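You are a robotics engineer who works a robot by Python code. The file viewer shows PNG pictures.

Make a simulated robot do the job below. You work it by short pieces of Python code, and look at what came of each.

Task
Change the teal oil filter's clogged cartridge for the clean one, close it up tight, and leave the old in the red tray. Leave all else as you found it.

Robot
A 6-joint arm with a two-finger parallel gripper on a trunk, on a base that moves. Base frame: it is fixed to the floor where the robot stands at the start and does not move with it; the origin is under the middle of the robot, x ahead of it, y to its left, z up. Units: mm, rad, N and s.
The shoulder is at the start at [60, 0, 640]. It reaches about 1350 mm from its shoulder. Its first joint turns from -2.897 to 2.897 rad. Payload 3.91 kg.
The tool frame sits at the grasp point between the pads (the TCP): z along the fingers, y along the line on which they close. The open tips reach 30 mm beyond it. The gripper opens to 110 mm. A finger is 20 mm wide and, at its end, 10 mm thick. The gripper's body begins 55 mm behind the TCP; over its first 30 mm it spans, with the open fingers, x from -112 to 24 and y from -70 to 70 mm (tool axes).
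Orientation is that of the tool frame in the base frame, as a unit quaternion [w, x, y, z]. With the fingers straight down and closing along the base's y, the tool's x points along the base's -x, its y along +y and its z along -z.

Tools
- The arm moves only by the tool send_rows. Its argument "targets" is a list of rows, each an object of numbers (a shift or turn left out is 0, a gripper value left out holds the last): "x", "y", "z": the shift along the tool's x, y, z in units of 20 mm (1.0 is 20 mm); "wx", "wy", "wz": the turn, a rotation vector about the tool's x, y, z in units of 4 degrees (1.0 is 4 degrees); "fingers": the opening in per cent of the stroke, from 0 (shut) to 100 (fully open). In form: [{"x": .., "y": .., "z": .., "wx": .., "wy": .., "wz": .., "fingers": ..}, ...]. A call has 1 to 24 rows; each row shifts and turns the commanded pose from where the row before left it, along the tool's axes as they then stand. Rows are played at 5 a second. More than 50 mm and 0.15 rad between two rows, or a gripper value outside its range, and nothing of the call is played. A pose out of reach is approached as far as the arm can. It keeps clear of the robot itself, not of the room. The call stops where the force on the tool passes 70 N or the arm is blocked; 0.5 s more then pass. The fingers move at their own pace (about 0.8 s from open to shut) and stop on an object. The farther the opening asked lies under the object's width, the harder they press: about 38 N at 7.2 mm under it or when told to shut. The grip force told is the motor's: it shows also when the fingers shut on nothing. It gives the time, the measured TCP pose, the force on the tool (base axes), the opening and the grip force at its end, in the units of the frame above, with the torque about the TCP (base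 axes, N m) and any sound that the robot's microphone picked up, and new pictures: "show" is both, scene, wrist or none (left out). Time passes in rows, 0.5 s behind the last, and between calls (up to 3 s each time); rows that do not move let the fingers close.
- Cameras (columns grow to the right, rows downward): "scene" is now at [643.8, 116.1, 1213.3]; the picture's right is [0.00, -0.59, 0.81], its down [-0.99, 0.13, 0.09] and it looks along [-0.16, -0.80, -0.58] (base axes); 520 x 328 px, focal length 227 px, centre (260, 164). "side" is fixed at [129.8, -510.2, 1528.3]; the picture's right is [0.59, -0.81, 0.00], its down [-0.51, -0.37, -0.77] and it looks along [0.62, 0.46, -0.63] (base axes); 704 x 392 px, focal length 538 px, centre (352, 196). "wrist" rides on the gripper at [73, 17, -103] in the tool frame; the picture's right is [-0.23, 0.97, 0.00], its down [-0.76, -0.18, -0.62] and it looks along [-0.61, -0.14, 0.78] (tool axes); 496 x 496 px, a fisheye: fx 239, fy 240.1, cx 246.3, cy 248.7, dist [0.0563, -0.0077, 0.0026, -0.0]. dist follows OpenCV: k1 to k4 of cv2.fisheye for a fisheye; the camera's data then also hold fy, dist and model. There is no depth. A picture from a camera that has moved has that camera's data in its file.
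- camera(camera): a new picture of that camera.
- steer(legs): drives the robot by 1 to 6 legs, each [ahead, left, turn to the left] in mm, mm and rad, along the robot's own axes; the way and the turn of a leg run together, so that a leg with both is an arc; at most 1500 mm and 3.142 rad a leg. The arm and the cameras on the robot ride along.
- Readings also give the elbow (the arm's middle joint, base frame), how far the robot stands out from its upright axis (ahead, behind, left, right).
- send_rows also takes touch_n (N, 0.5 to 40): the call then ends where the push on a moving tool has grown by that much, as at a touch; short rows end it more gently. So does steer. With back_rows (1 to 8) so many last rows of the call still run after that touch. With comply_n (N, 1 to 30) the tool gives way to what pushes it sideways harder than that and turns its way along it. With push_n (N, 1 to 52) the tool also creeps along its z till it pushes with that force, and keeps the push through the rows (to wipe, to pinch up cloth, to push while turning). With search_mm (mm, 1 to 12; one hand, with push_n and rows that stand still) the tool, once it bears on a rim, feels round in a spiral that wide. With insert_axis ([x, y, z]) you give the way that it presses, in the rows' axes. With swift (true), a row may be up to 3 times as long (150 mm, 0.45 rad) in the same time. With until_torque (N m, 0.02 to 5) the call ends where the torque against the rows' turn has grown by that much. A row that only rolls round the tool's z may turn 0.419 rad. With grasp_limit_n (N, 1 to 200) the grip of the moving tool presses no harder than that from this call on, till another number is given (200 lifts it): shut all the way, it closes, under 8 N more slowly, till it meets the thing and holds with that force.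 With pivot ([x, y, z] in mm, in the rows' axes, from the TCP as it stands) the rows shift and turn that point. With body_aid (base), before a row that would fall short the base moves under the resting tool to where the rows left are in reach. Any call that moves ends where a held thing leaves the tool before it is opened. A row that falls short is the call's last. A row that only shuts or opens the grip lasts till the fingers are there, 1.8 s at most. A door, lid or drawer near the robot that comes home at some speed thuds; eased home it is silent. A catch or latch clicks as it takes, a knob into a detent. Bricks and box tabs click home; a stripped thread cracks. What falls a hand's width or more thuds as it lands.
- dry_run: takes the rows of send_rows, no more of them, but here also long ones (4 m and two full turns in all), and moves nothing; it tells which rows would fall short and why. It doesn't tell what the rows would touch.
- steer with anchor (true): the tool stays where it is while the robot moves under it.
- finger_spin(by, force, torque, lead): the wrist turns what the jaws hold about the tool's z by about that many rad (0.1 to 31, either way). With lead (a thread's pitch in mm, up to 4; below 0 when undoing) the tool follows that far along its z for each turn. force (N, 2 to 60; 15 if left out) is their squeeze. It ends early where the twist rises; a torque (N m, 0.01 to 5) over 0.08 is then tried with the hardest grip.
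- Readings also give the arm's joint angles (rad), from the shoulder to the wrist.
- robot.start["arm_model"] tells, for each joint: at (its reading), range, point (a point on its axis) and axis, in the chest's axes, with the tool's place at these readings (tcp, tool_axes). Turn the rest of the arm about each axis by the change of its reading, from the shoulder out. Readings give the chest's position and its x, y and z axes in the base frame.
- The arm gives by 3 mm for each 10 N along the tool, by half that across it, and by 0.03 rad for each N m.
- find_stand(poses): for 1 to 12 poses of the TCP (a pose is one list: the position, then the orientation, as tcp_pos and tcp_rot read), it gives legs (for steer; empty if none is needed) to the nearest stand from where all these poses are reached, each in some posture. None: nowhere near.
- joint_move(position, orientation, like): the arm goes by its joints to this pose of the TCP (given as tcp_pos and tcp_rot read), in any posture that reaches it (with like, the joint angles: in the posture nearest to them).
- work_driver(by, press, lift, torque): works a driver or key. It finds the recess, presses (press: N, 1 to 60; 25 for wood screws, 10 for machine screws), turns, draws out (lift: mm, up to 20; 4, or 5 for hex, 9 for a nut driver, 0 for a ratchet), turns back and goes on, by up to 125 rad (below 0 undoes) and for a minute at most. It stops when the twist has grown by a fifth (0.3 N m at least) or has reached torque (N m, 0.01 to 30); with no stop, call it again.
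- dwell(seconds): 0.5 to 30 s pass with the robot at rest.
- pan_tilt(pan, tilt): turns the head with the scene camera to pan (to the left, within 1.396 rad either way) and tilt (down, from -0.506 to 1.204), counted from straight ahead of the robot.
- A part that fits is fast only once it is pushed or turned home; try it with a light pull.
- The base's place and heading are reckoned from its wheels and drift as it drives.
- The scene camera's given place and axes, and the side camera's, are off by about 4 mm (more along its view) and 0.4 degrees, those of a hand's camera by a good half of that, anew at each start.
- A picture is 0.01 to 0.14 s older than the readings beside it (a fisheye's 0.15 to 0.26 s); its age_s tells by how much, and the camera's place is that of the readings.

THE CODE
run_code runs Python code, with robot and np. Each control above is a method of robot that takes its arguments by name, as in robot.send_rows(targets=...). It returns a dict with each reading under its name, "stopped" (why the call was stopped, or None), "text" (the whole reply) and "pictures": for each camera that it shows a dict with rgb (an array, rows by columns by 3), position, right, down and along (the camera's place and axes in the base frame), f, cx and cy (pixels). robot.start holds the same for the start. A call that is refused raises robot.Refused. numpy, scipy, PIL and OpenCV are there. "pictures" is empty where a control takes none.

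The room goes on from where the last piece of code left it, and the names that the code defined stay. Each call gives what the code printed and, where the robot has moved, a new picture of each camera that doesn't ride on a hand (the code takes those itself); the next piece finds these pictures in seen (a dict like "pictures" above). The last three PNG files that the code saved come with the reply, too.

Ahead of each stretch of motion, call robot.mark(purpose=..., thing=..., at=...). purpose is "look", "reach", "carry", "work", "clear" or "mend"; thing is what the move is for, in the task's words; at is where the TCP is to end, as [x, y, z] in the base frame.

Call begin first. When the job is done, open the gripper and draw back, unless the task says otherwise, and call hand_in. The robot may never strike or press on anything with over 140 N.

Request:
begin()

```text
The code runs in /workdir/runs/start0.
time: 0.0
tcp_pos: [546.9, 192.5, 1138.2]
tcp_rot: [0.0, -0.001, 1.0, 0.001]
force: [0.0, -0.5, -0.1]
wrist_torque: [-0.01, -0.03, 0.0]
gripper_width: 110.3
finger_force: 0.0
joint angles: [-0.375, -0.105, 0.0, 1.557, 0.0, 1.688, 0.375]
elbow: [44.2, -4.6, 1236.8]
robot x, y, heading: [-0.7, 0.7, -0.003]
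stands out: [670.0, 305.0, 305.0, 305.0]
chest position: [61.4, 0.5, 638.8]
chest axes: [[1.0, 0.0, -0.0024], [0.0, 1.0, -0.0006], [0.0024, 0.0006, 1.0]]
head pan, tilt: [-0.944, 0.161]
at 0 s; pictures: scene, side
```

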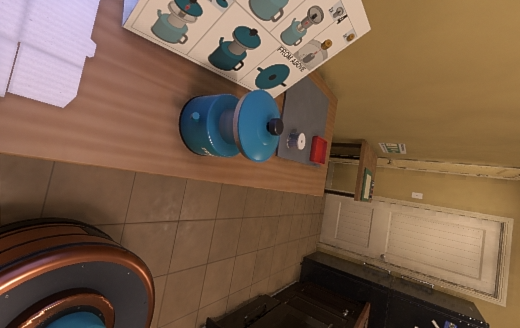

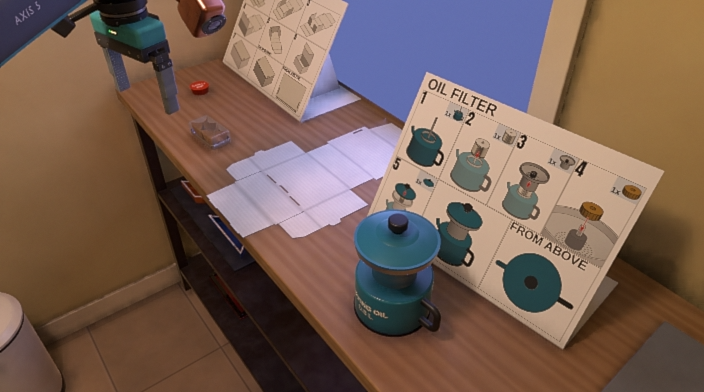

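```python
import numpy as np, cv2, json
from PIL import Image
s=robot.start
print(s.keys())
print(s['text'])
print(s['arm_model'])
for k,p in s['pictures'].items():
    print(k,{a:b for a,b in p.items() if a!='rgb'})
def save(p,name,sc=2,box=None,rot=0):
    im=p['rgb'] if isinstance(p,dict) else p
    im=Image.fromarray(np.asarray(im).astype(np.uint8))
    if box: im=im.crop(box)
    im=im.resize((int(im.width*sc),int(im.height*sc)),Image.LANCZOS)
    if rot: im=im.rotate(rot,expand=True)
    im.save(name)
save(s['pictures']['side'],'a.png',4,(340,60,680,360))
save(s['pictures']['scene'],'b.png',4,(120,0,380,200),rot=90)
r=robot.camera(camera='wrist')
print({a:b for a,b in r['pictures']['wrist'].items() if a!='rgb'})
save(r['pictures']['wrist'],'c.png',2)
```

```text
dict_keys(['stopped', 'text', 'time', 'tcp_pos', 'tcp_rot', 'force', 'wrist_torque', 'gripper_width', 'finger_force', 'joint angles', 'elbow', 'robot x, y, heading', 'stands out', 'chest position', 'chest axes', 'head pan, tilt', 'pictures', 'arm_model'])
time: 0.0
tcp_pos: [546.9, 192.5, 1138.2]
tcp_rot: [0.0, -0.001, 1.0, 0.001]
force: [0.0, -0.5, -0.1]
wrist_torque: [-0.01, -0.03, 0.0]
gripper_width: 110.3
finger_force: 0.0
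joint angles: [-0.375, -0.105, 0.0, 1.557, 0.0, 1.688, 0.375]
elbow: [44.2, -4.6, 1236.8]
robot x, y, heading: [-0.7, 0.7, -0.003]
stands out: [670.0, 305.0, 305.0, 305.0]
chest position: [61.4, 0.5, 638.8]
chest axes: [[1.0, 0.0, -0.0024], [0.0, 1.0, -0.0006], [0.0024, 0.0006, 1.0]]
head pan, tilt: [-0.944, 0.161]
{'at': [-0.37542, -0.10455, 0.0, 1.55614, 0.00087, 1.68721, 0.37577], 'range': [[-2.86234, 2.86234], [-1.46608, 2.05949], [0.0, 0.0], [0.03491, 2.56563], [-2.86234, 2.86234], [-2.00713, 2.00713], [-3.00197, 3.00197]], 'point': [[-1.2, -0.3, -149.3], [-1.5, -0.4, 0.7], [-19.2, -7.3, 177.5], [-17.7, -6.5, 595.0], [138.7, 55.2, 662.2], [482.3, 190.7, 707.3], [482.7, 190.8, 637.3]], 'axis': [[0.0024, 0.0006, -1.0], [-0.3667, 0.9303, -0.0004], [0.0, 0.0, 0.0], [-0.3667, 0.9303, -0.0004], [0.9234, 0.3641, 0.1214], [-0.3668, 0.9303, 0.0005], [0.0047, 0.0024, -1.0]], 'slides': [False, False, False, False, False, False, False], 'tcp': [483.3, 191.1, 502.3], 'tool_axes': [[-1.0, 0.0001, -0.0047], [0.0001, 1.0, 0.0024], [0.0047, 0.0024, -1.0]]}
scene {'position': array([ 643.8,  116.1, 1213.3]), 'right': array([ 0.    , -0.5869,  0.8096]), 'down': array([-0.9871,  0.1298,  0.0941]), 'along': array([-0.1603, -0.7992, -0.5793]), 'f': 226.9, 'cx': 260.0, 'cy': 164.0, 'age_s': 0.104}
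wrist {'position': array([ 476. ,  209. , 1240.4]), 'right': array([0.2268, 0.9739, 0.0016]), 'down': array([ 0.7623, -0.1786,  0.622 ]), 'along': array([ 0.6061, -0.1399, -0.783 ]), 'f': 239.0, 'cx': 246.3, 'cy': 248.7, 'fy': 240.1, 'dist': array([ 0.0563, -0.0077,  0.0026, -0.    ]), 'model': 'fisheye', 'age_s': 0.219}
side {'position': array([ 129.8, -510.2, 1528.3]), 'right': array([ 0.5904, -0.8071,  0.    ]), 'down': array([-0.512 , -0.3745, -0.773 ]), 'along': array([ 0.6239,  0.4564, -0.6344]), 'f': 538.5, 'cx': 352.0, 'cy': 196.0, 'age_s': 0.09}
{'position': array([ 476. ,  209. , 1240.4]), 'right': array([0.2268, 0.9739, 0.0016]), 'down': array([ 0.7623, -0.1786,  0.622 ]), 'along': array([ 0.6061, -0.1399, -0.783 ]), 'f': 239.0, 'cx': 246.3, 'cy': 248.7, 'fy': 240.1, 'dist': array([ 0.0563, -0.0077,  0.0026, -0.    ]), 'model': 'fisheye', 'age_s': 0.219}
at 0 s; pictures: a.png, b.png, c.png
```

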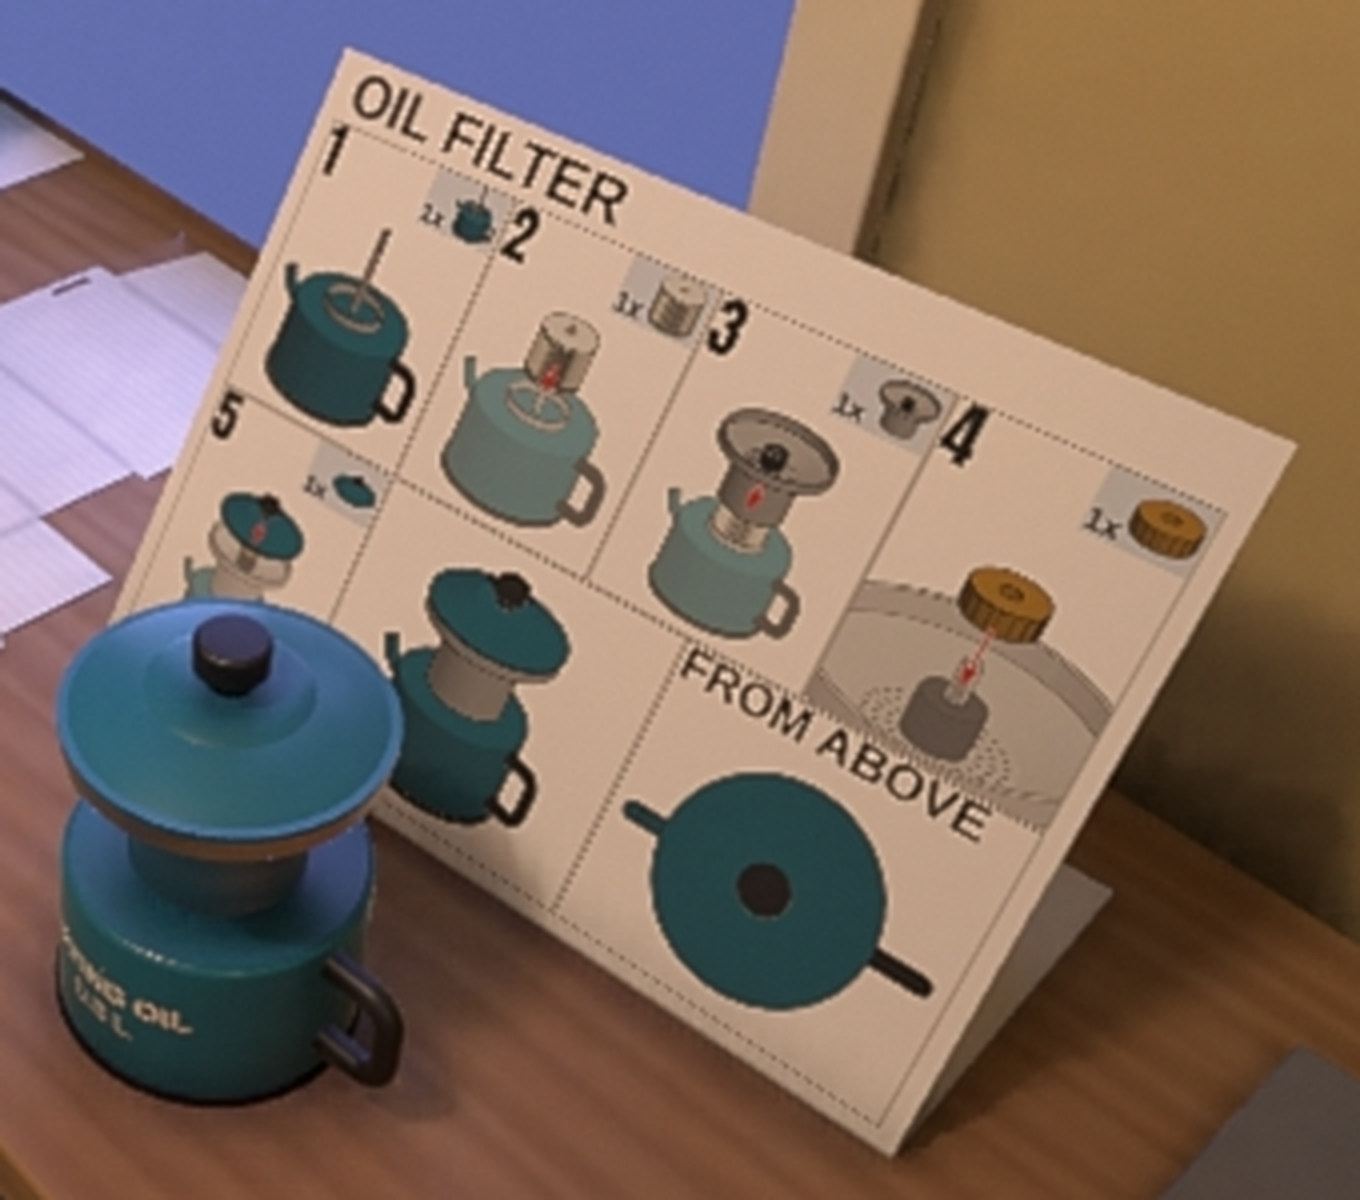

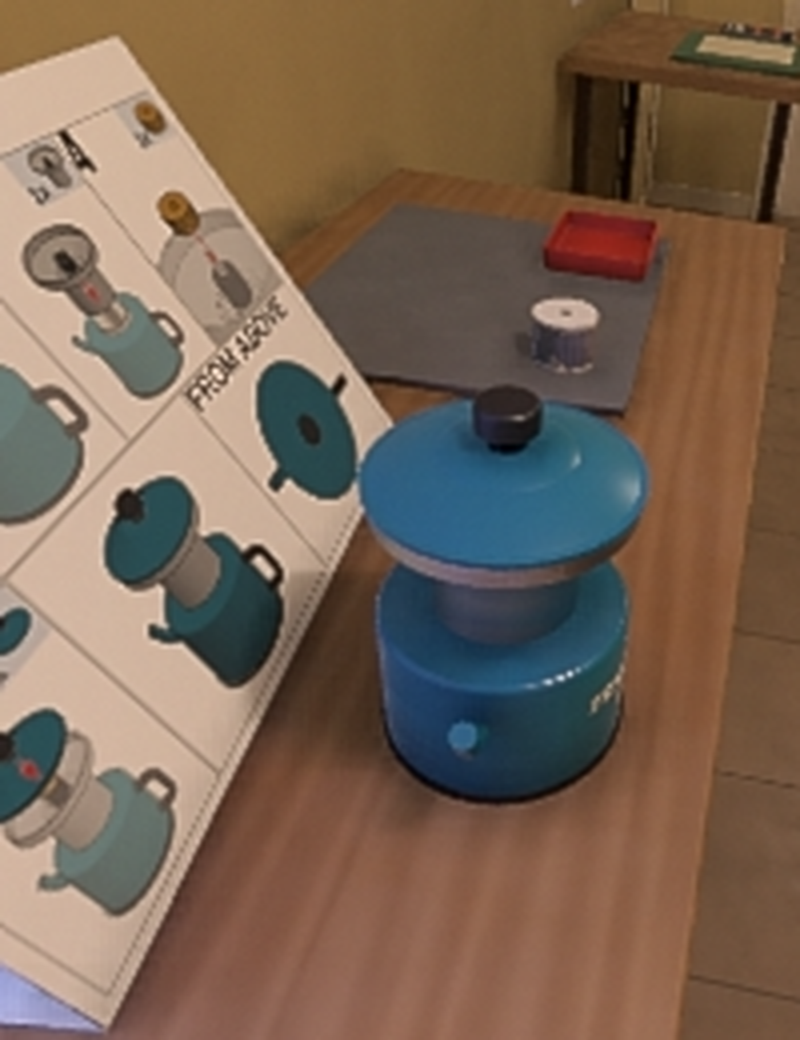

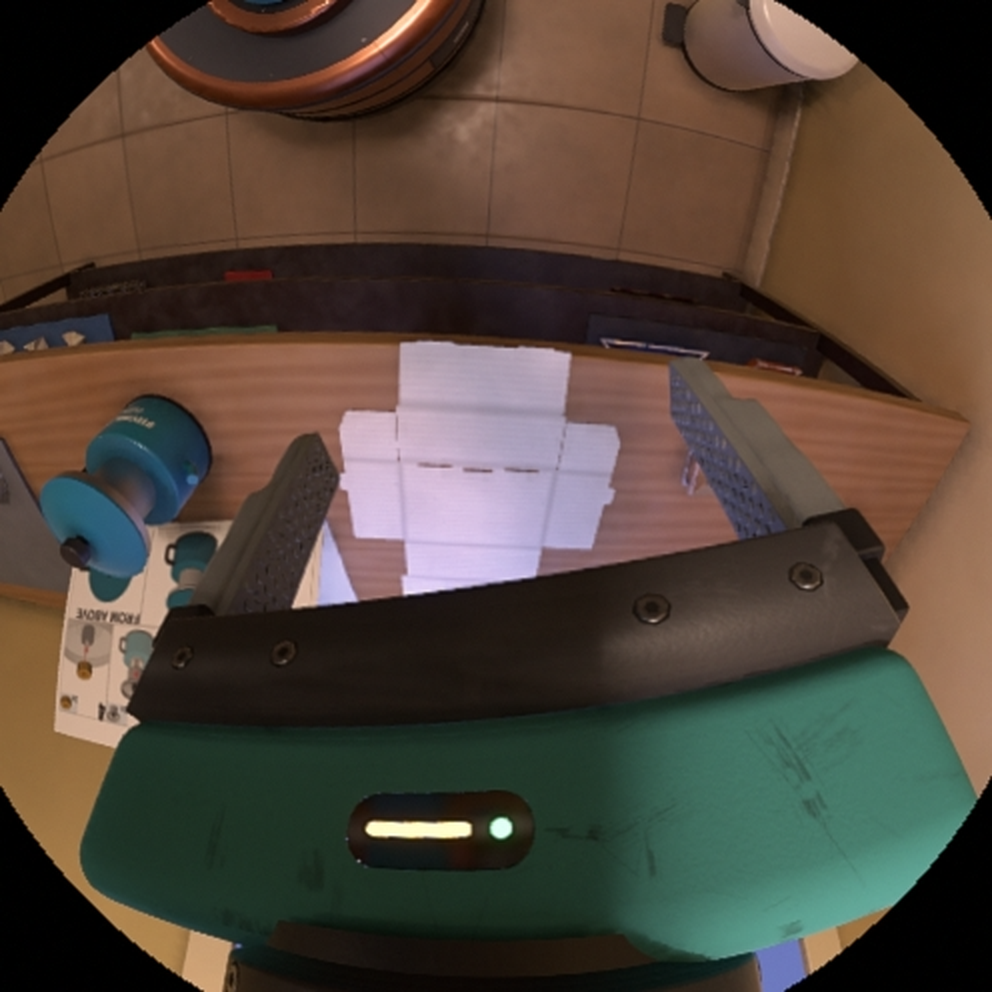

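```python
from scipy.spatial.transform import Rotation as Rot
from scipy.optimize import least_squares
def ray(p,u,v):
    if p.get('model')=='fisheye':
        x=(u-p['cx'])/p['f']; y=(v-p['cy'])/p['fy']; td=np.hypot(x,y); k=p['dist']; t=td
        for _ in range(30):
            t-= (t*(1+k[0]*t**2+k[1]*t**4+k[2]*t**6+k[3]*t**8)-td)/(1+3*k[0]*t**2+5*k[1]*t**4+7*k[2]*t**6+9*k[3]*t**8)
        s_=np.sin(t)/max(td,1e-9); d=x*s_*p['right']+y*s_*p['down']+np.cos(t)*p['along']
    else:
        d=(u-p['cx'])/p['f']*p['right']+(v-p['cy'])/p['f']*p['down']+p['along']
    return np.array(p['position'],float),d/np.linalg.norm(d)
def proj(p,X):
    X=np.asarray(X,float)-p['position']; x=X@p['right']; y=X@p['down']; z=X@p['along']
    if p.get('model')=='fisheye':
        r=np.hypot(x,y); t=np.arctan2(r,z); k=p['dist']; td=t*(1+k[0]*t**2+k[1]*t**4+k[2]*t**6+k[3]*t**8)
        return np.stack([p['cx']+p['f']*td*x/np.maximum(r,1e-9),p['cy']+p['fy']*td*y/np.maximum(r,1e-9)],-1)
    return np.stack([p['cx']+p['f']*x/z,p['cy']+p['f']*y/z],-1)
def tri(obs):
    A=np.zeros((3,3));b=np.zeros(3)
    for p,u,v in obs:
        o,d=ray(p,u,v);M=np.eye(3)-np.outer(d,d);A+=M;b+=M@o
    X=np.linalg.solve(A,b)
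    return X.round(1),[ (proj(p,X)-[u,v]).round(1) for p,u,v in obs]
def onz(p,u,v,z):
    o,d=ray(p,u,v); return (o+d*(z-o[2])/d[2]).round(1)
S0=s['pictures']['side'];C0=s['pictures']['scene'];W0=r['pictures']['wrist']
def fa(x,y): return (340+x/4-.5,60+y/4-.5)
def fb(x,y): return (120+(1040-y)/4-.5,x/4-.5)
def fc(x,y): return (x/2-.5,y/2-.5)
print('knob top',tri([(S0,*fa(232,640)),(C0,*fb(508,404)),(W0,*fc(72,553))]))
print('knob top',tri([(S0,*fa(232,640)),(C0,*fb(508,404))]))
print('card TR',tri([(S0,*fa(1296,445)),(C0,*fb(118,36)),(W0,*fc(55,732))]))
print('card BL',tri([(C0,*fb(106,1028)),(W0,*fc(326,520))]))
save(S0,'a.png',4,(0,0,300,200))
save(C0,'b.png',8,(260,70,350,200),rot=90)
save(W0,'c.png',6,(0,170,180,380))
```

```text
knob top (array([ 637.9, -222.4, 1006.9]), [array([1.3, 0.8]), array([-0.2,  4.1]), array([2.4, 2.8])])
knob top (array([ 642.6, -219.8, 1006.4]), [array([ 1.5, -1.4]), array([-1.2,  1.4])])
card TR (array([ 865.9, -505.8, 1084.3]), [array([ 0.9, -0.3]), array([-0.2,  2.9]), array([1.8, 1. ])])
card BL (array([802.9, -79. , 801.2]), [array([2.8, 2. ]), array([1.7, 0.2])])
at 0 s; pictures: a.png, b.png, c.png
```

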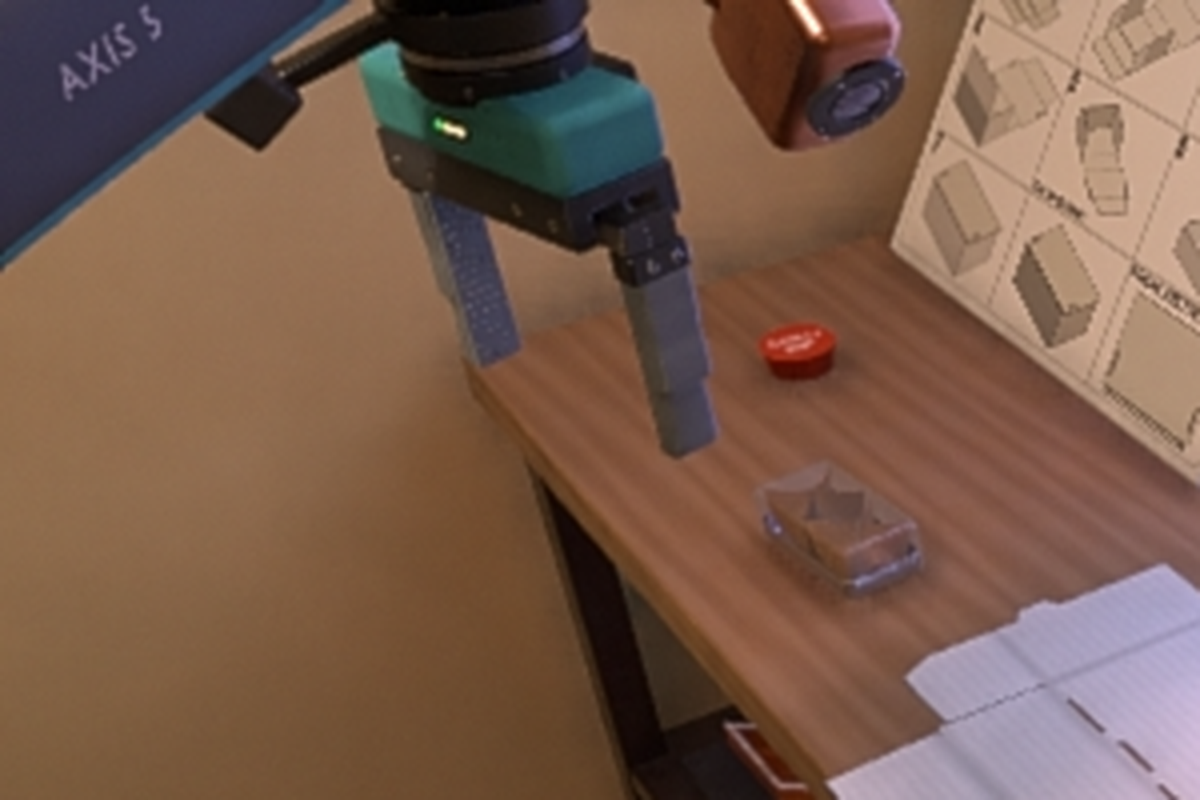

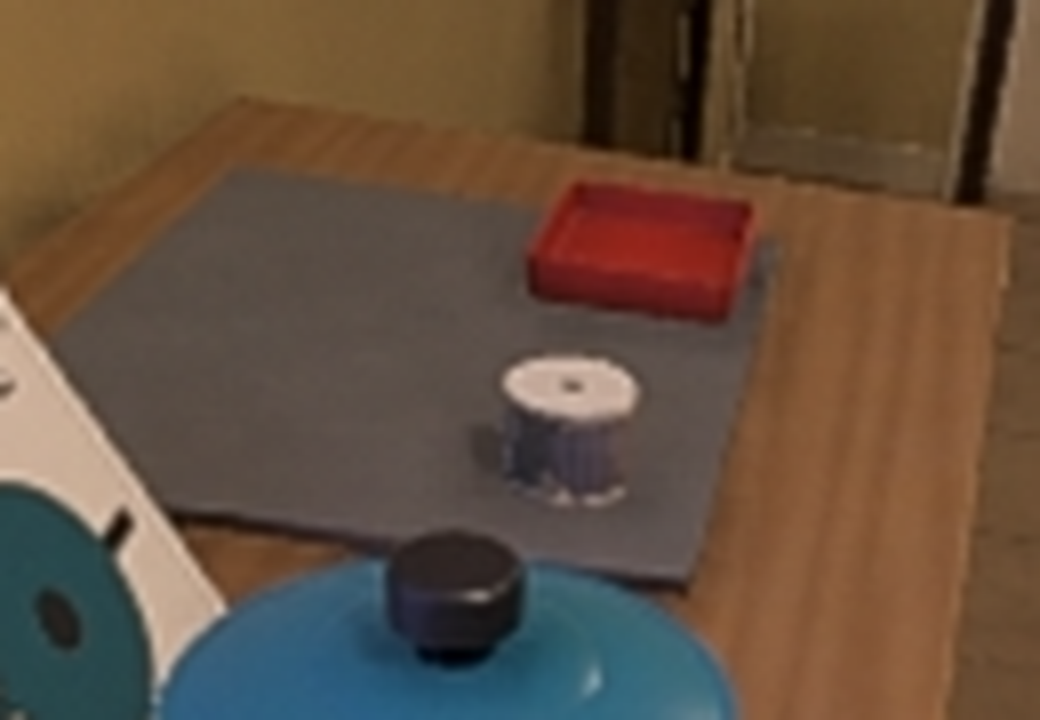

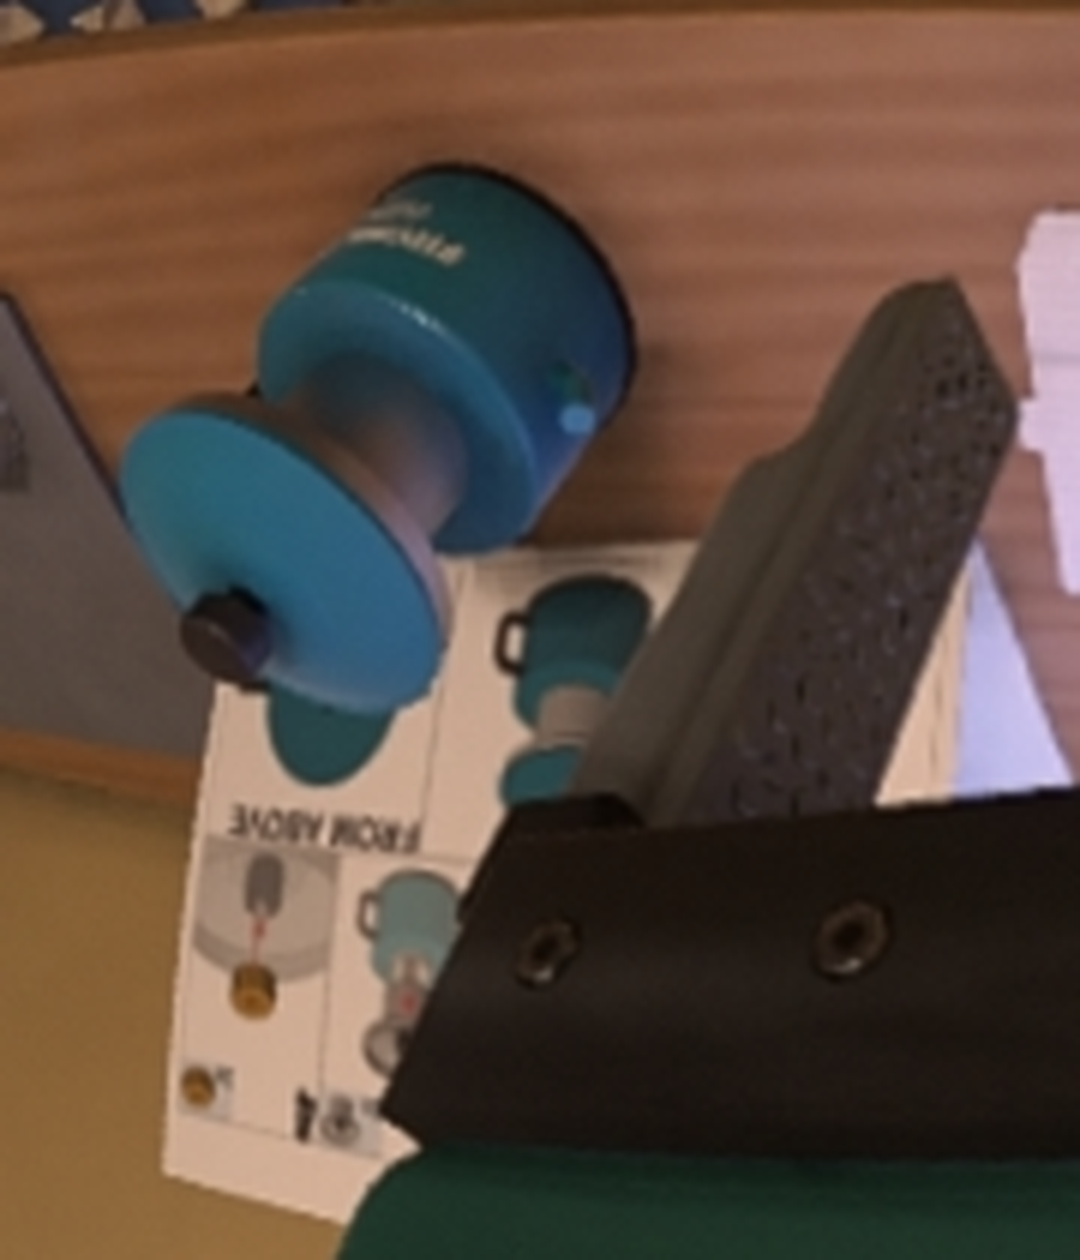

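```python
save(S0,'a.png',6,(190,110,410,250))
save(C0,'b.png',8,(0,0,140,120),rot=90)
save(W0,'c.png',7,(160,160,320,310))
```

```text
at 0 s; pictures: a.png, b.png, c.png
```

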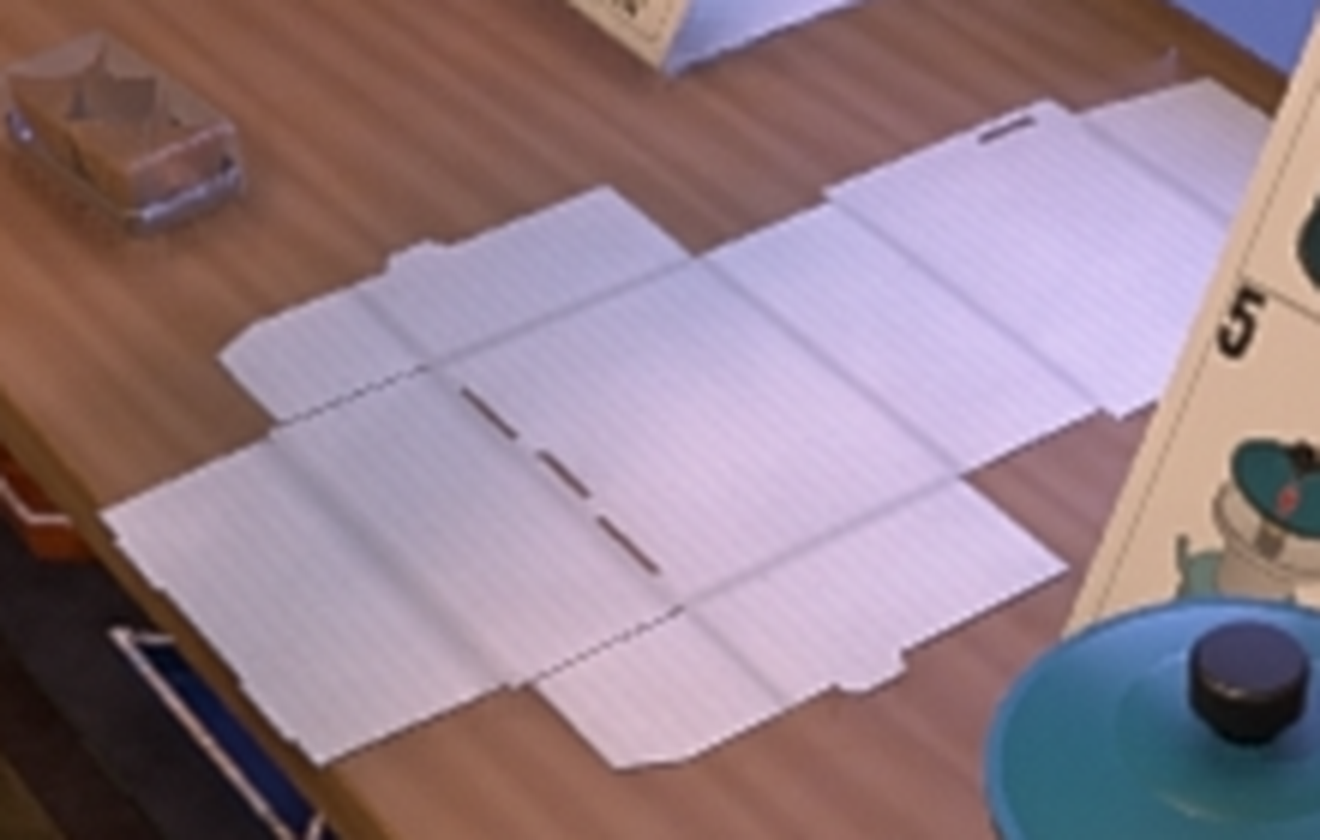

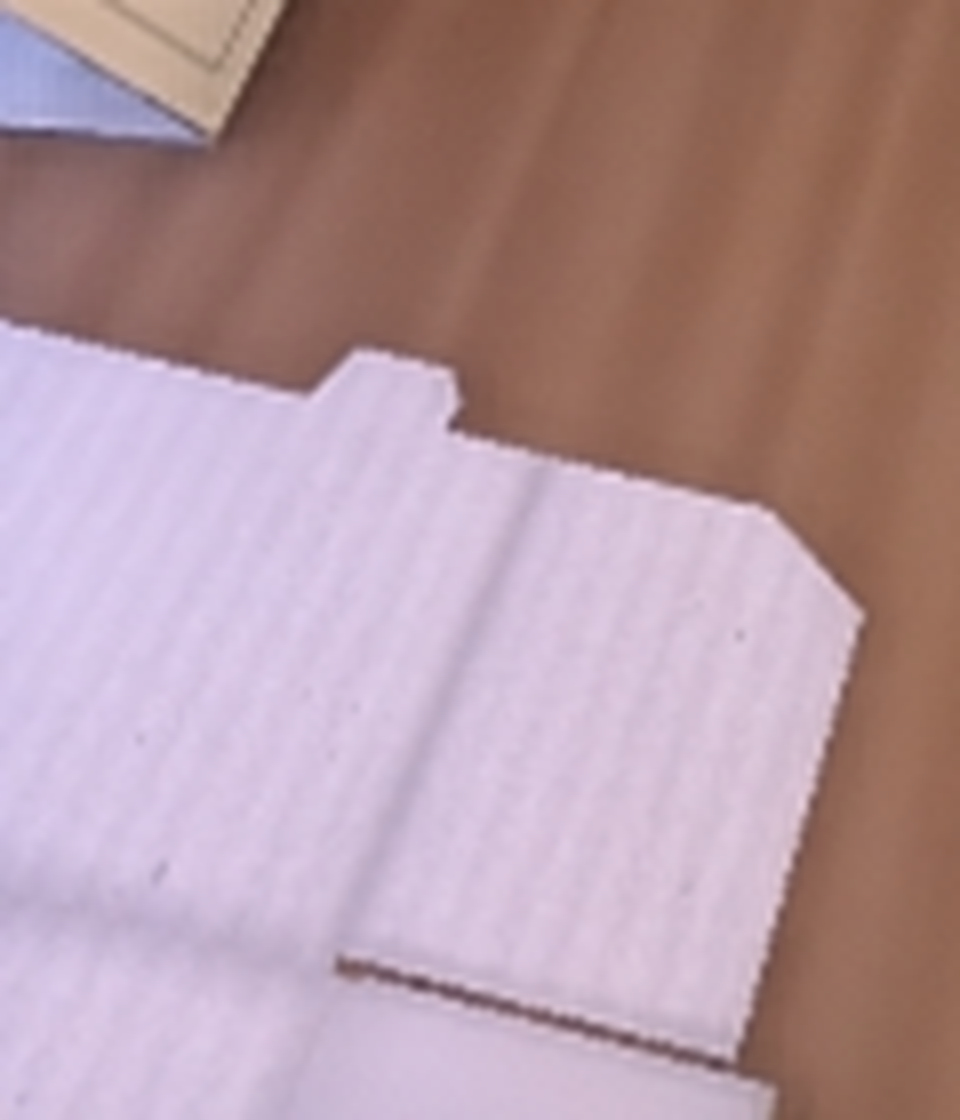

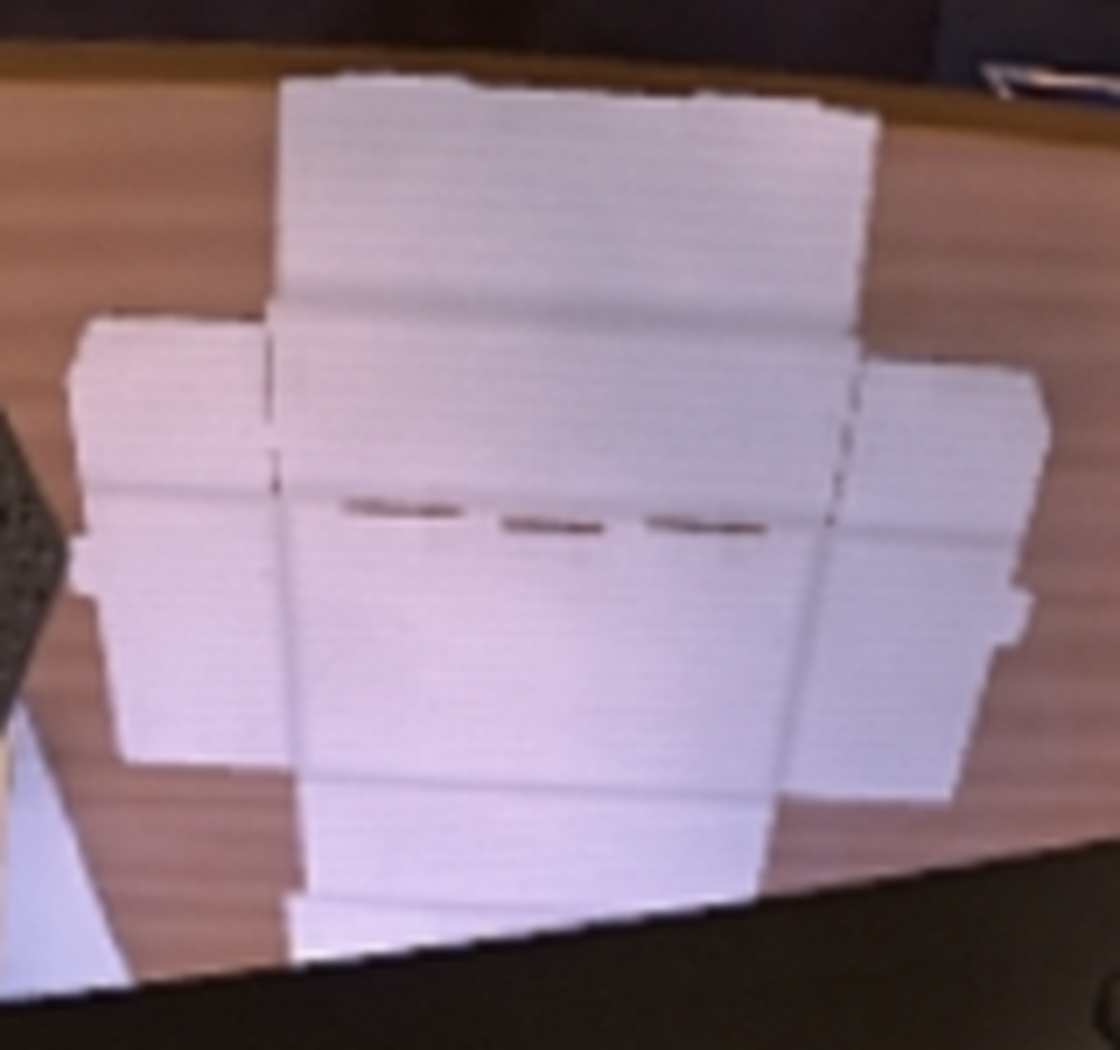

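```python
def cv_(box,sc,rot=0):
    x0,y0,x1,y1=box
    if rot==0: return lambda x,y:(x0+x/sc-.5,y0+y/sc-.5)
    if rot==90: return lambda x,y:(x1-y/sc-.5,y0+x/sc-.5)
ga=cv_((190,110,410,250),6);gb=cv_((0,0,140,120),8,90);gc=cv_((160,160,320,310),7)
pts=[[(S0,*ga(618,768)),(C0,*gb(865,615)),(W0,*gc(93,320))],
[(S0,*ga(685,760)),(C0,*gb(768,510)),(W0,*gc(68,375))],
[(S0,*ga(682,607)),(C0,*gb(336,965)),(W0,*gc(276,494))],
[(S0,*ga(1068,568)),(W0,*gc(123,760))],
[(S0,*ga(320,766)),(W0,*gc(282,80))],
[(S0,*ga(100,514)),(W0,*gc(880,116))],
[(S0,*ga(608,185)),(W0,*gc(952,800))],
[(S0,*ga(902,652)),(C0,*gb(448,430)),(W0,*gc(88,535))]]
for o in pts:
    print(tri(o), tri([o[0],o[-1]])[0], tri(o[:2])[0])
zt=800
g=cv_((260,70,350,200),8,90)
for n,xy,z in [('mat near front',(688,582),zt+3),('mat far front',(780,235),zt+3),('mat far back',(235,168),zt+3),('cart top',(571,386),zt+53),('cart bot front',(567,505),zt+3),('tray nl',(530,297),zt+3),('tray nr',(727,322),zt+3),('tray top nl',(530,257),zt+33),('tray top fl',(577,183),zt+33),('tray top fr',(756,201),zt+33),('table far front',(1008,215),zt),('table far back',(243,97),zt)]:
    print(n,onz(C0,*g(*xy),z))
print('card BR',onz(S0,*fa(892,1157),zt),'mat corner',onz(S0,*fa(1300,1045),zt), onz(S0,*fa(1110,890),zt))
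```

```text
(array([663.5,  17. , 817.5]), [array([ 1.5, -0.1]), array([2.4, 4.7]), array([2.4, 1.3])]) [657.6  15.3 822.5] [667.1  20.1 814.3]
(array([679.6,   1.8, 817.4]), [array([ 1.9, -0.2]), array([1.6, 5.5]), array([2.4, 1.6])]) [6.727e+02 6.000e-01 8.225e+02] [683.5   4.7 814.7]
(array([734.8,  49.8, 818.9]), [array([ 1.7, -0.3]), array([2.8, 7.2]), array([2.3, 1.7])]) [727.2  47.9 823.8] [739.2  53.1 815.9]
(array([819.5, -44.2, 823.6]), [array([-0.2,  0.3]), array([0. , 0.3])]) [819.5 -44.2 823.6] [819.5 -44.2 823.6]
(array([603.6,  92.3, 821.8]), [array([0., 0.]), array([ 0., -0.])]) [603.6  92.3 821.8] [603.6  92.3 821.8]
(array([649. , 243.4, 822. ]), [array([ 0.3, -0.2]), array([ 0. , -0.4])]) [649.  243.4 822. ] [649.  243.4 822. ]
(array([903.7, 235. , 823.8]), [array([-0.1,  0.2]), array([0. , 0.2])]) [903.7 235.  823.8] [903.7 235.  823.8]
(array([743.9, -20.6, 816.2]), [array([-4.4,  4.6]), array([4.9, 0.4]), array([1.9, 4.5])]) [742.4 -23.9 819.3] [749.5 -18.8 818.2]
mat near front [ 547.1 -548.6  803. ]
mat far front [ 448.1 -959.5  803. ]
mat far back [  783.3 -1033.1   803. ]
cart top [ 595.1 -633.6  853. ]
cart bot front [ 596.1 -614.1  803. ]
tray nl [ 605.8 -849.2  803. ]
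tray nr [ 497.4 -824.5  803. ]
tray top nl [ 607.  -832.7  833. ]
tray top fl [ 575.6 -950.8  833. ]
tray top fr [ 469.4 -934.4  833. ]
table far front [  285.3 -1021.1   800. ]
table far back [  792.5 -1182.2   800. ]
card BR [ 735.1 -480.6  800. ] mat corner [ 888.9 -598.6  800. ] [ 930.  -510.8  800. ]
at 0 s; pictures: none, as the robot has not moved
```

```python
for o in pts[:3]+[[(S0,*fa(232,640)),(C0,*fb(508,404)),(W0,*fc(72,553))],[(S0,*fa(1296,445)),(C0,*fb(118,36)),(W0,*fc(55,732))]]:
    X,e=tri([o[0],o[2]]); print(X,e,o[1][1:],proj(C0,X)-o[1][1:])
zt=820
for n,xy,z in [('mat near front',(688,582),zt+3),('mat far front',(780,235),zt+3),('mat far back',(235,168),zt+3),('cart top',(571,386),zt+53),('cart bot front',(567,505),zt+3),('tray nl',(530,297),zt+3),('tray nr',(727,322),zt+3),('tray top nl',(530,257),zt+33),('tray top fl',(577,183),zt+33),('tray top fr',(756,201),zt+33),('table far front',(1008,215),zt),('table far back',(243,97),zt)]:
    print(n,onz(C0,*g(*xy),z))
print('card BR',onz(S0,*fa(892,1157),zt),'mat corner',onz(S0,*fa(1300,1045),zt), onz(S0,*fa(1110,890),zt))
print('card BL',onz(C0,*gb(212,146),zt))
r=robot.camera(camera='scene');C1=r['pictures']['scene']
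print(r['text']);print({a:b for a,b in C1.items() if a!='rgb'})
save(C1,'a.png',3,rot=90)
```

```text
[657.6  15.3 822.5] [array([-0.1,  0.1]), array([0. , 0.1])] (62.625, 107.625) [5.84640093 9.10931354]
[6.727e+02 6.000e-01 8.225e+02] [array([-0.1,  0.1]), array([0. , 0.2])] (75.75, 95.5) [ 4.64276334 10.49116683]
[727.2  47.9 823.8] [array([-0.2,  0.2]), array([0. , 0.2])] (18.875, 41.5) [ 6.96242293 13.77763459]
[ 632.4 -221.9 1009.1] [array([-1. ,  1.6]), array([0.1, 1.5])] (278.5, 126.5) [0.7170917 7.3621743]
[ 859.3 -505.1 1086.1] [array([-0.3,  0.7]), array([0. , 0.4])] (370.5, 29.0) [0.32283477 5.65586672]
mat near front [ 551.8 -516.2  823. ]
mat far front [ 457.7 -907.1  823. ]
mat far back [ 776.5 -977.1  823. ]
cart top [ 597.8 -592.   873. ]
cart bot front [ 598.4 -578.5  823. ]
tray nl [ 607.7 -802.2  823. ]
tray nr [ 504.5 -778.7  823. ]
tray top nl [ 608.9 -782.8  853. ]
tray top fl [ 579.1 -894.7  853. ]
tray top fr [ 478.6 -879.2  853. ]
table far front [ 302.6 -966.1  820. ]
table far back [  785.3 -1119.4   820. ]
card BR [ 718.4 -481.4  820. ] mat corner [ 868.1 -596.2  820. ] [ 908.  -510.8  820. ]
card BL [796.7 -64.4 820. ]
taken
{'position': array([ 643.8,  116.1, 1213.3]), 'right': array([ 0.    , -0.5869,  0.8096]), 'down': array([-0.9871,  0.1298,  0.0941]), 'along': array([-0.1603, -0.7992, -0.5793]), 'f': 226.9, 'cx': 260.0, 'cy': 164.0, 'age_s': 0.104}
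at 0 s; pictures: a.png
```

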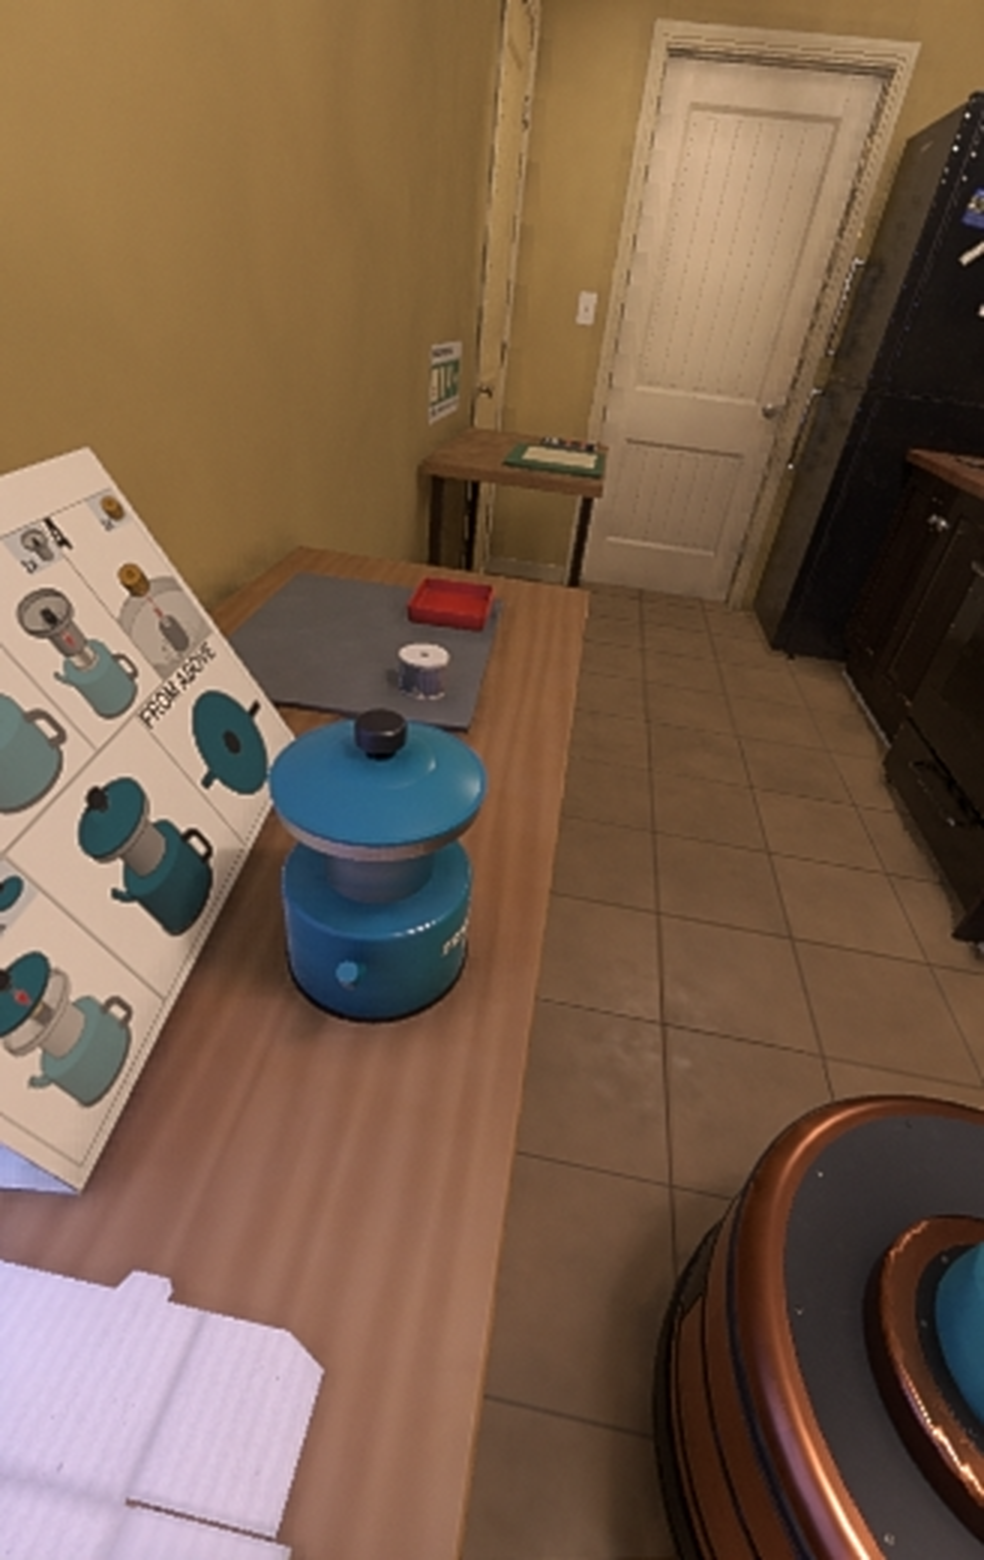

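```python
from PIL import ImageDraw
def circ(c,rad,n=90):
    a=np.linspace(0,2*np.pi,n+1);return np.stack([c[0]+rad*np.cos(a),c[1]+rad*np.sin(a),np.full(n+1,float(c[2]))],1)
def over(p,name,curves,sc=4,box=None,rot=0):
    h,w=p['rgb'].shape[:2]; box=box or (0,0,w,h)
    im=Image.fromarray(p['rgb'].astype(np.uint8)).crop(box);im=im.resize((int(im.width*sc),int(im.height*sc)),Image.LANCZOS)
    d=ImageDraw.Draw(im);cols=['red','yellow','lime','cyan','magenta','white','orange']
    for i,c in enumerate(curves):
        uv=(proj(p,np.atleast_2d(c))+.5-box[:2])*sc
        for q in uv: d.ellipse([q[0]-1,q[1]-1,q[0]+1,q[1]+1],fill=cols[i%7])
    if rot: im=im.rotate(rot,expand=True)
    im.save(name)
def fitcirc(obs,x0,fix={}):
    # obs: (cam,[(u,v)..]); horizontal circle x,y,z,r
    idx=[i for i in range(4) if i not in fix]
    def full(q):
        x=np.array(x0,float);x[idx]=q
        for i,v in fix.items(): x[i]=v
        return x
    def f(q):
        x=full(q);e=[]
        for p,uvs in obs:
            for u,v in uvs:
                o,d=ray(p,u,v);P=o+d*(x[2]-o[2])/d[2];e.append(np.hypot(*(P[:2]-x[:2]))-x[3])
        return e
    o=least_squares(f,np.array(x0,float)[idx]);return full(o.x).round(1),np.round(o.fun,1)
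gw=cv_((0,170,180,380),6)
lidS=[fa(*q) for q in [(57,715),(90,642),(160,606),(230,598),(320,615),(385,665),(404,720),(370,795),(240,842),(110,800)]]
lidW=[gw(*q) for q in [(120,470),(145,420),(195,406),(300,448),(400,545),(441,640),(420,695),(370,712),(145,560)]]
print(fitcirc([(S0,lidS),(W0,lidW)],[632,-222,975,60]))
ftS=[fa(*q) for q in [(56,985),(75,1035),(130,1085),(210,1105),(290,1090)]]
ftW=[gw(*q) for q in [(400,180),(460,162),(540,195),(605,265),(638,350)]]
print(fitcirc([(S0,ftS),(W0,ftW)],[632,-222,820,60]))
print('edge',onz(S0,118,92,820),onz(S0,*ga(330,775),820),onz(S0,*fa(40,1198),820))
print('handle',onz(S0,*fa(395,1015),890))
over(S0,'a.png',[circ((632,-222,1008),13.5),circ((632,-222,994),13.5),circ((632,-222,974),63),circ((632,-222,820),63)],7,(340,195,460,345))
```

```text
(array([ 634. , -222.5,  974.5,   65. ]), array([-2.1, -1. , -0.1,  0.9,  3.3,  2.2,  0.2, -1.5, -1.1, -2.7,  0.4,
        0.7,  2.2,  2.6,  1.5, -0.7, -3.2, -2.7,  1. ]))
(array([ 633.4, -221.5,  821.9,   63.1]), array([-1.2, -1.9, -1. , -0.8, -0. ,  1.5,  2.7,  0.8, -0.9,  0.7]))
edge [810.5 773.9 820. ] [603.7  88.3 820. ] [ 510.  -227.3  820. ]
handle [ 612.5 -314.9  890. ]
at 0 s; pictures: a.png
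```

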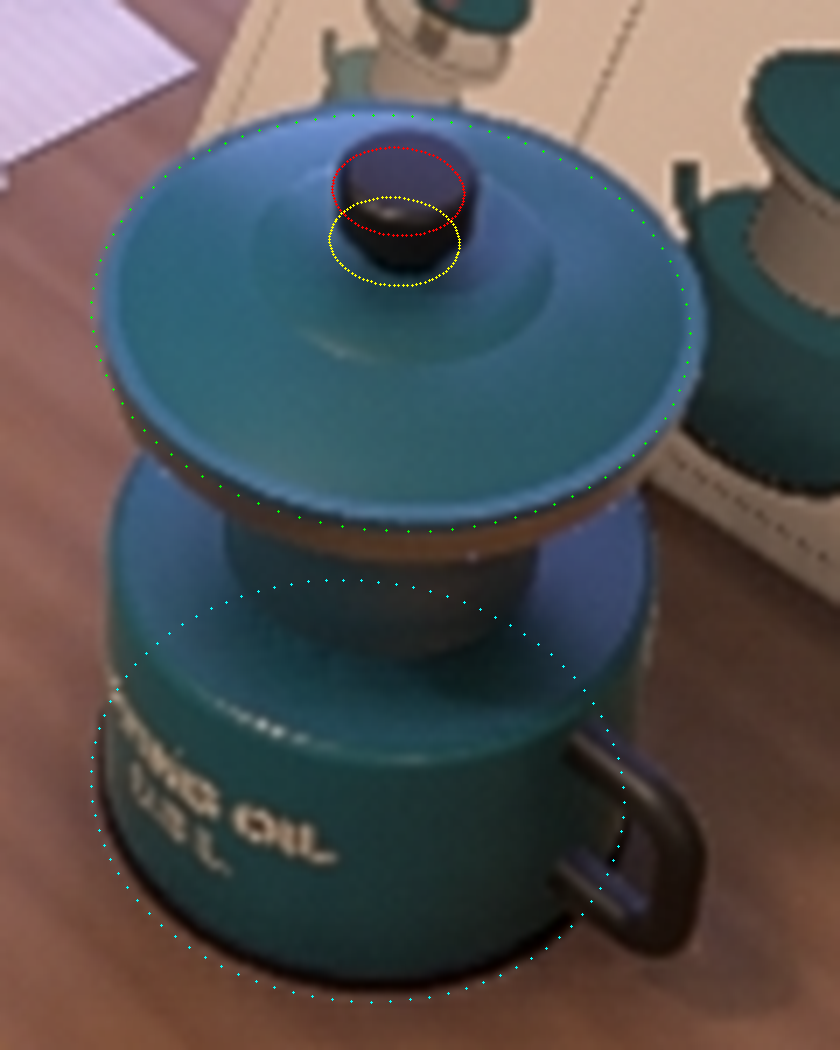

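```python
from scipy.spatial.transform import Slerp
ST={'r':robot.start}
def Rq(q): return Rot.from_quat([q[1],q[2],q[3],q[0]])
RD=Rot.from_matrix(np.diag([-1.,1,-1]))
def Ry(yaw): return Rot.from_euler('z',yaw)*RD
def rep(r):
    ST['r']=r
    print({k:r.get(k) for k in ['stopped','time','tcp_pos','tcp_rot','force','wrist_torque','gripper_width','finger_force','joint angles']})
    known=['time','tcp_pos','tcp_rot','force:','wrist_torque','gripper_width','finger_force','joint angles','elbow','robot x','stands out','chest','head pan']
    ex=[l for l in r['text'].split('\n') if not any(l.startswith(k) for k in known)]
    if ex: print('  >>',ex)
    return r
def pos(): return np.array(ST['r']['tcp_pos'],float)
def rot(): return Rq(ST['r']['tcp_rot'])
def mkrows(P,Rs,F=None,p0=None,R0=None):
    p=pos() if p0 is None else np.array(p0,float);R=rot() if R0 is None else R0;rows=[]
    for i,(q,Q) in enumerate(zip(P,Rs)):
        d=R.inv().apply(np.array(q)-p)/20;w=np.degrees((R.inv()*Q).as_rotvec())/4
        row=dict(x=float(d[0]),y=float(d[1]),z=float(d[2]),wx=float(w[0]),wy=float(w[1]),wz=float(w[2]))
        if F is not None and F[i] is not None: row['fingers']=float(F[i])
        rows.append(row);p=np.array(q,float);R=Q
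    return rows
def plan(wps,R=None,fing=None,vmax=42,acc=14,blend=40,vend=None,ffrom=0):
    pts=[pos()]+[np.array(w,float) for w in wps];D=[pts[0]]
    for i in range(1,len(pts)-1):
        a,b,c=pts[i-1:i+2];la=np.linalg.norm(b-a);lc=np.linalg.norm(c-b)
        A=b+(a-b)/la*min(blend,la*.5);C=b+(c-b)/lc*min(blend,lc*.5)
        for t in np.linspace(0,1,15): D.append((1-t)**2*A+2*t*(1-t)*b+t*t*C)
    D.append(pts[-1]);D=np.array(D);sl=np.r_[0,np.cumsum(np.linalg.norm(np.diff(D,axis=0),axis=1))];L=sl[-1]
    R=rot() if R is None else R;ang=(rot().inv()*R).magnitude()
    for n in range(1,25):
        k=np.arange(n);v=np.minimum(np.minimum((k+.7)*acc,(n-1-k+.7)*(vend or acc)),vmax)
        if v.sum()>=L and ang*v.max()/v.sum()<.14: break
    u=np.cumsum(v)/v.sum();u[-1]=1
    P=np.stack([np.interp(u*L,sl,D[:,j]) for j in range(3)],1)
    Rs=Slerp([0,1],Rot.concatenate([rot(),R]))(u)
    return mkrows(P,[Rs[i] for i in range(n)],[fing if i>=ffrom else None for i in range(n)])
def go(wps,R=None,fing=None,vmax=42,acc=14,blend=40,vend=None,ffrom=0,tail=[],**kw):
    rows=plan(wps,R,fing,vmax,acc,blend,vend,ffrom)+tail
    return rep(robot.send_rows(targets=rows,**kw))
def cam(c): 
    p=robot.camera(camera=c)['pictures'][c];p['tcp']=pos();p['R']=rot();return p
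robot.mark(purpose='reach',thing="oil filter's lid",at=[635,-222,1024])
go([(635,-222,1138),(635,-222,1075)],R=Ry(0),fing=50,blend=80)
W1=cam('wrist');C1=cam('scene');S1=cam('side')
save(W1,'a.png',2);save(C1,'b.png',3,rot=90)
```

```text
{'stopped': None, 'time': 4.0, 'tcp_pos': [635.2, -222.5, 1077.1], 'tcp_rot': [-0.001, -0.001, 1.0, 0.001], 'force': [-0.5, 0.7, 0.0], 'wrist_torque': [0.01, -0.01, 0.0], 'gripper_width': 54.5, 'finger_force': 0.0, 'joint angles': [0.372, 0.033, 0.0, 1.524, 0.002, 1.583, -0.372]}
  >> ["joints allow a turn about the tool's z of: [3.316, -2.618]"]
at 4 s; pictures: scene, side, a.png, b.png
```

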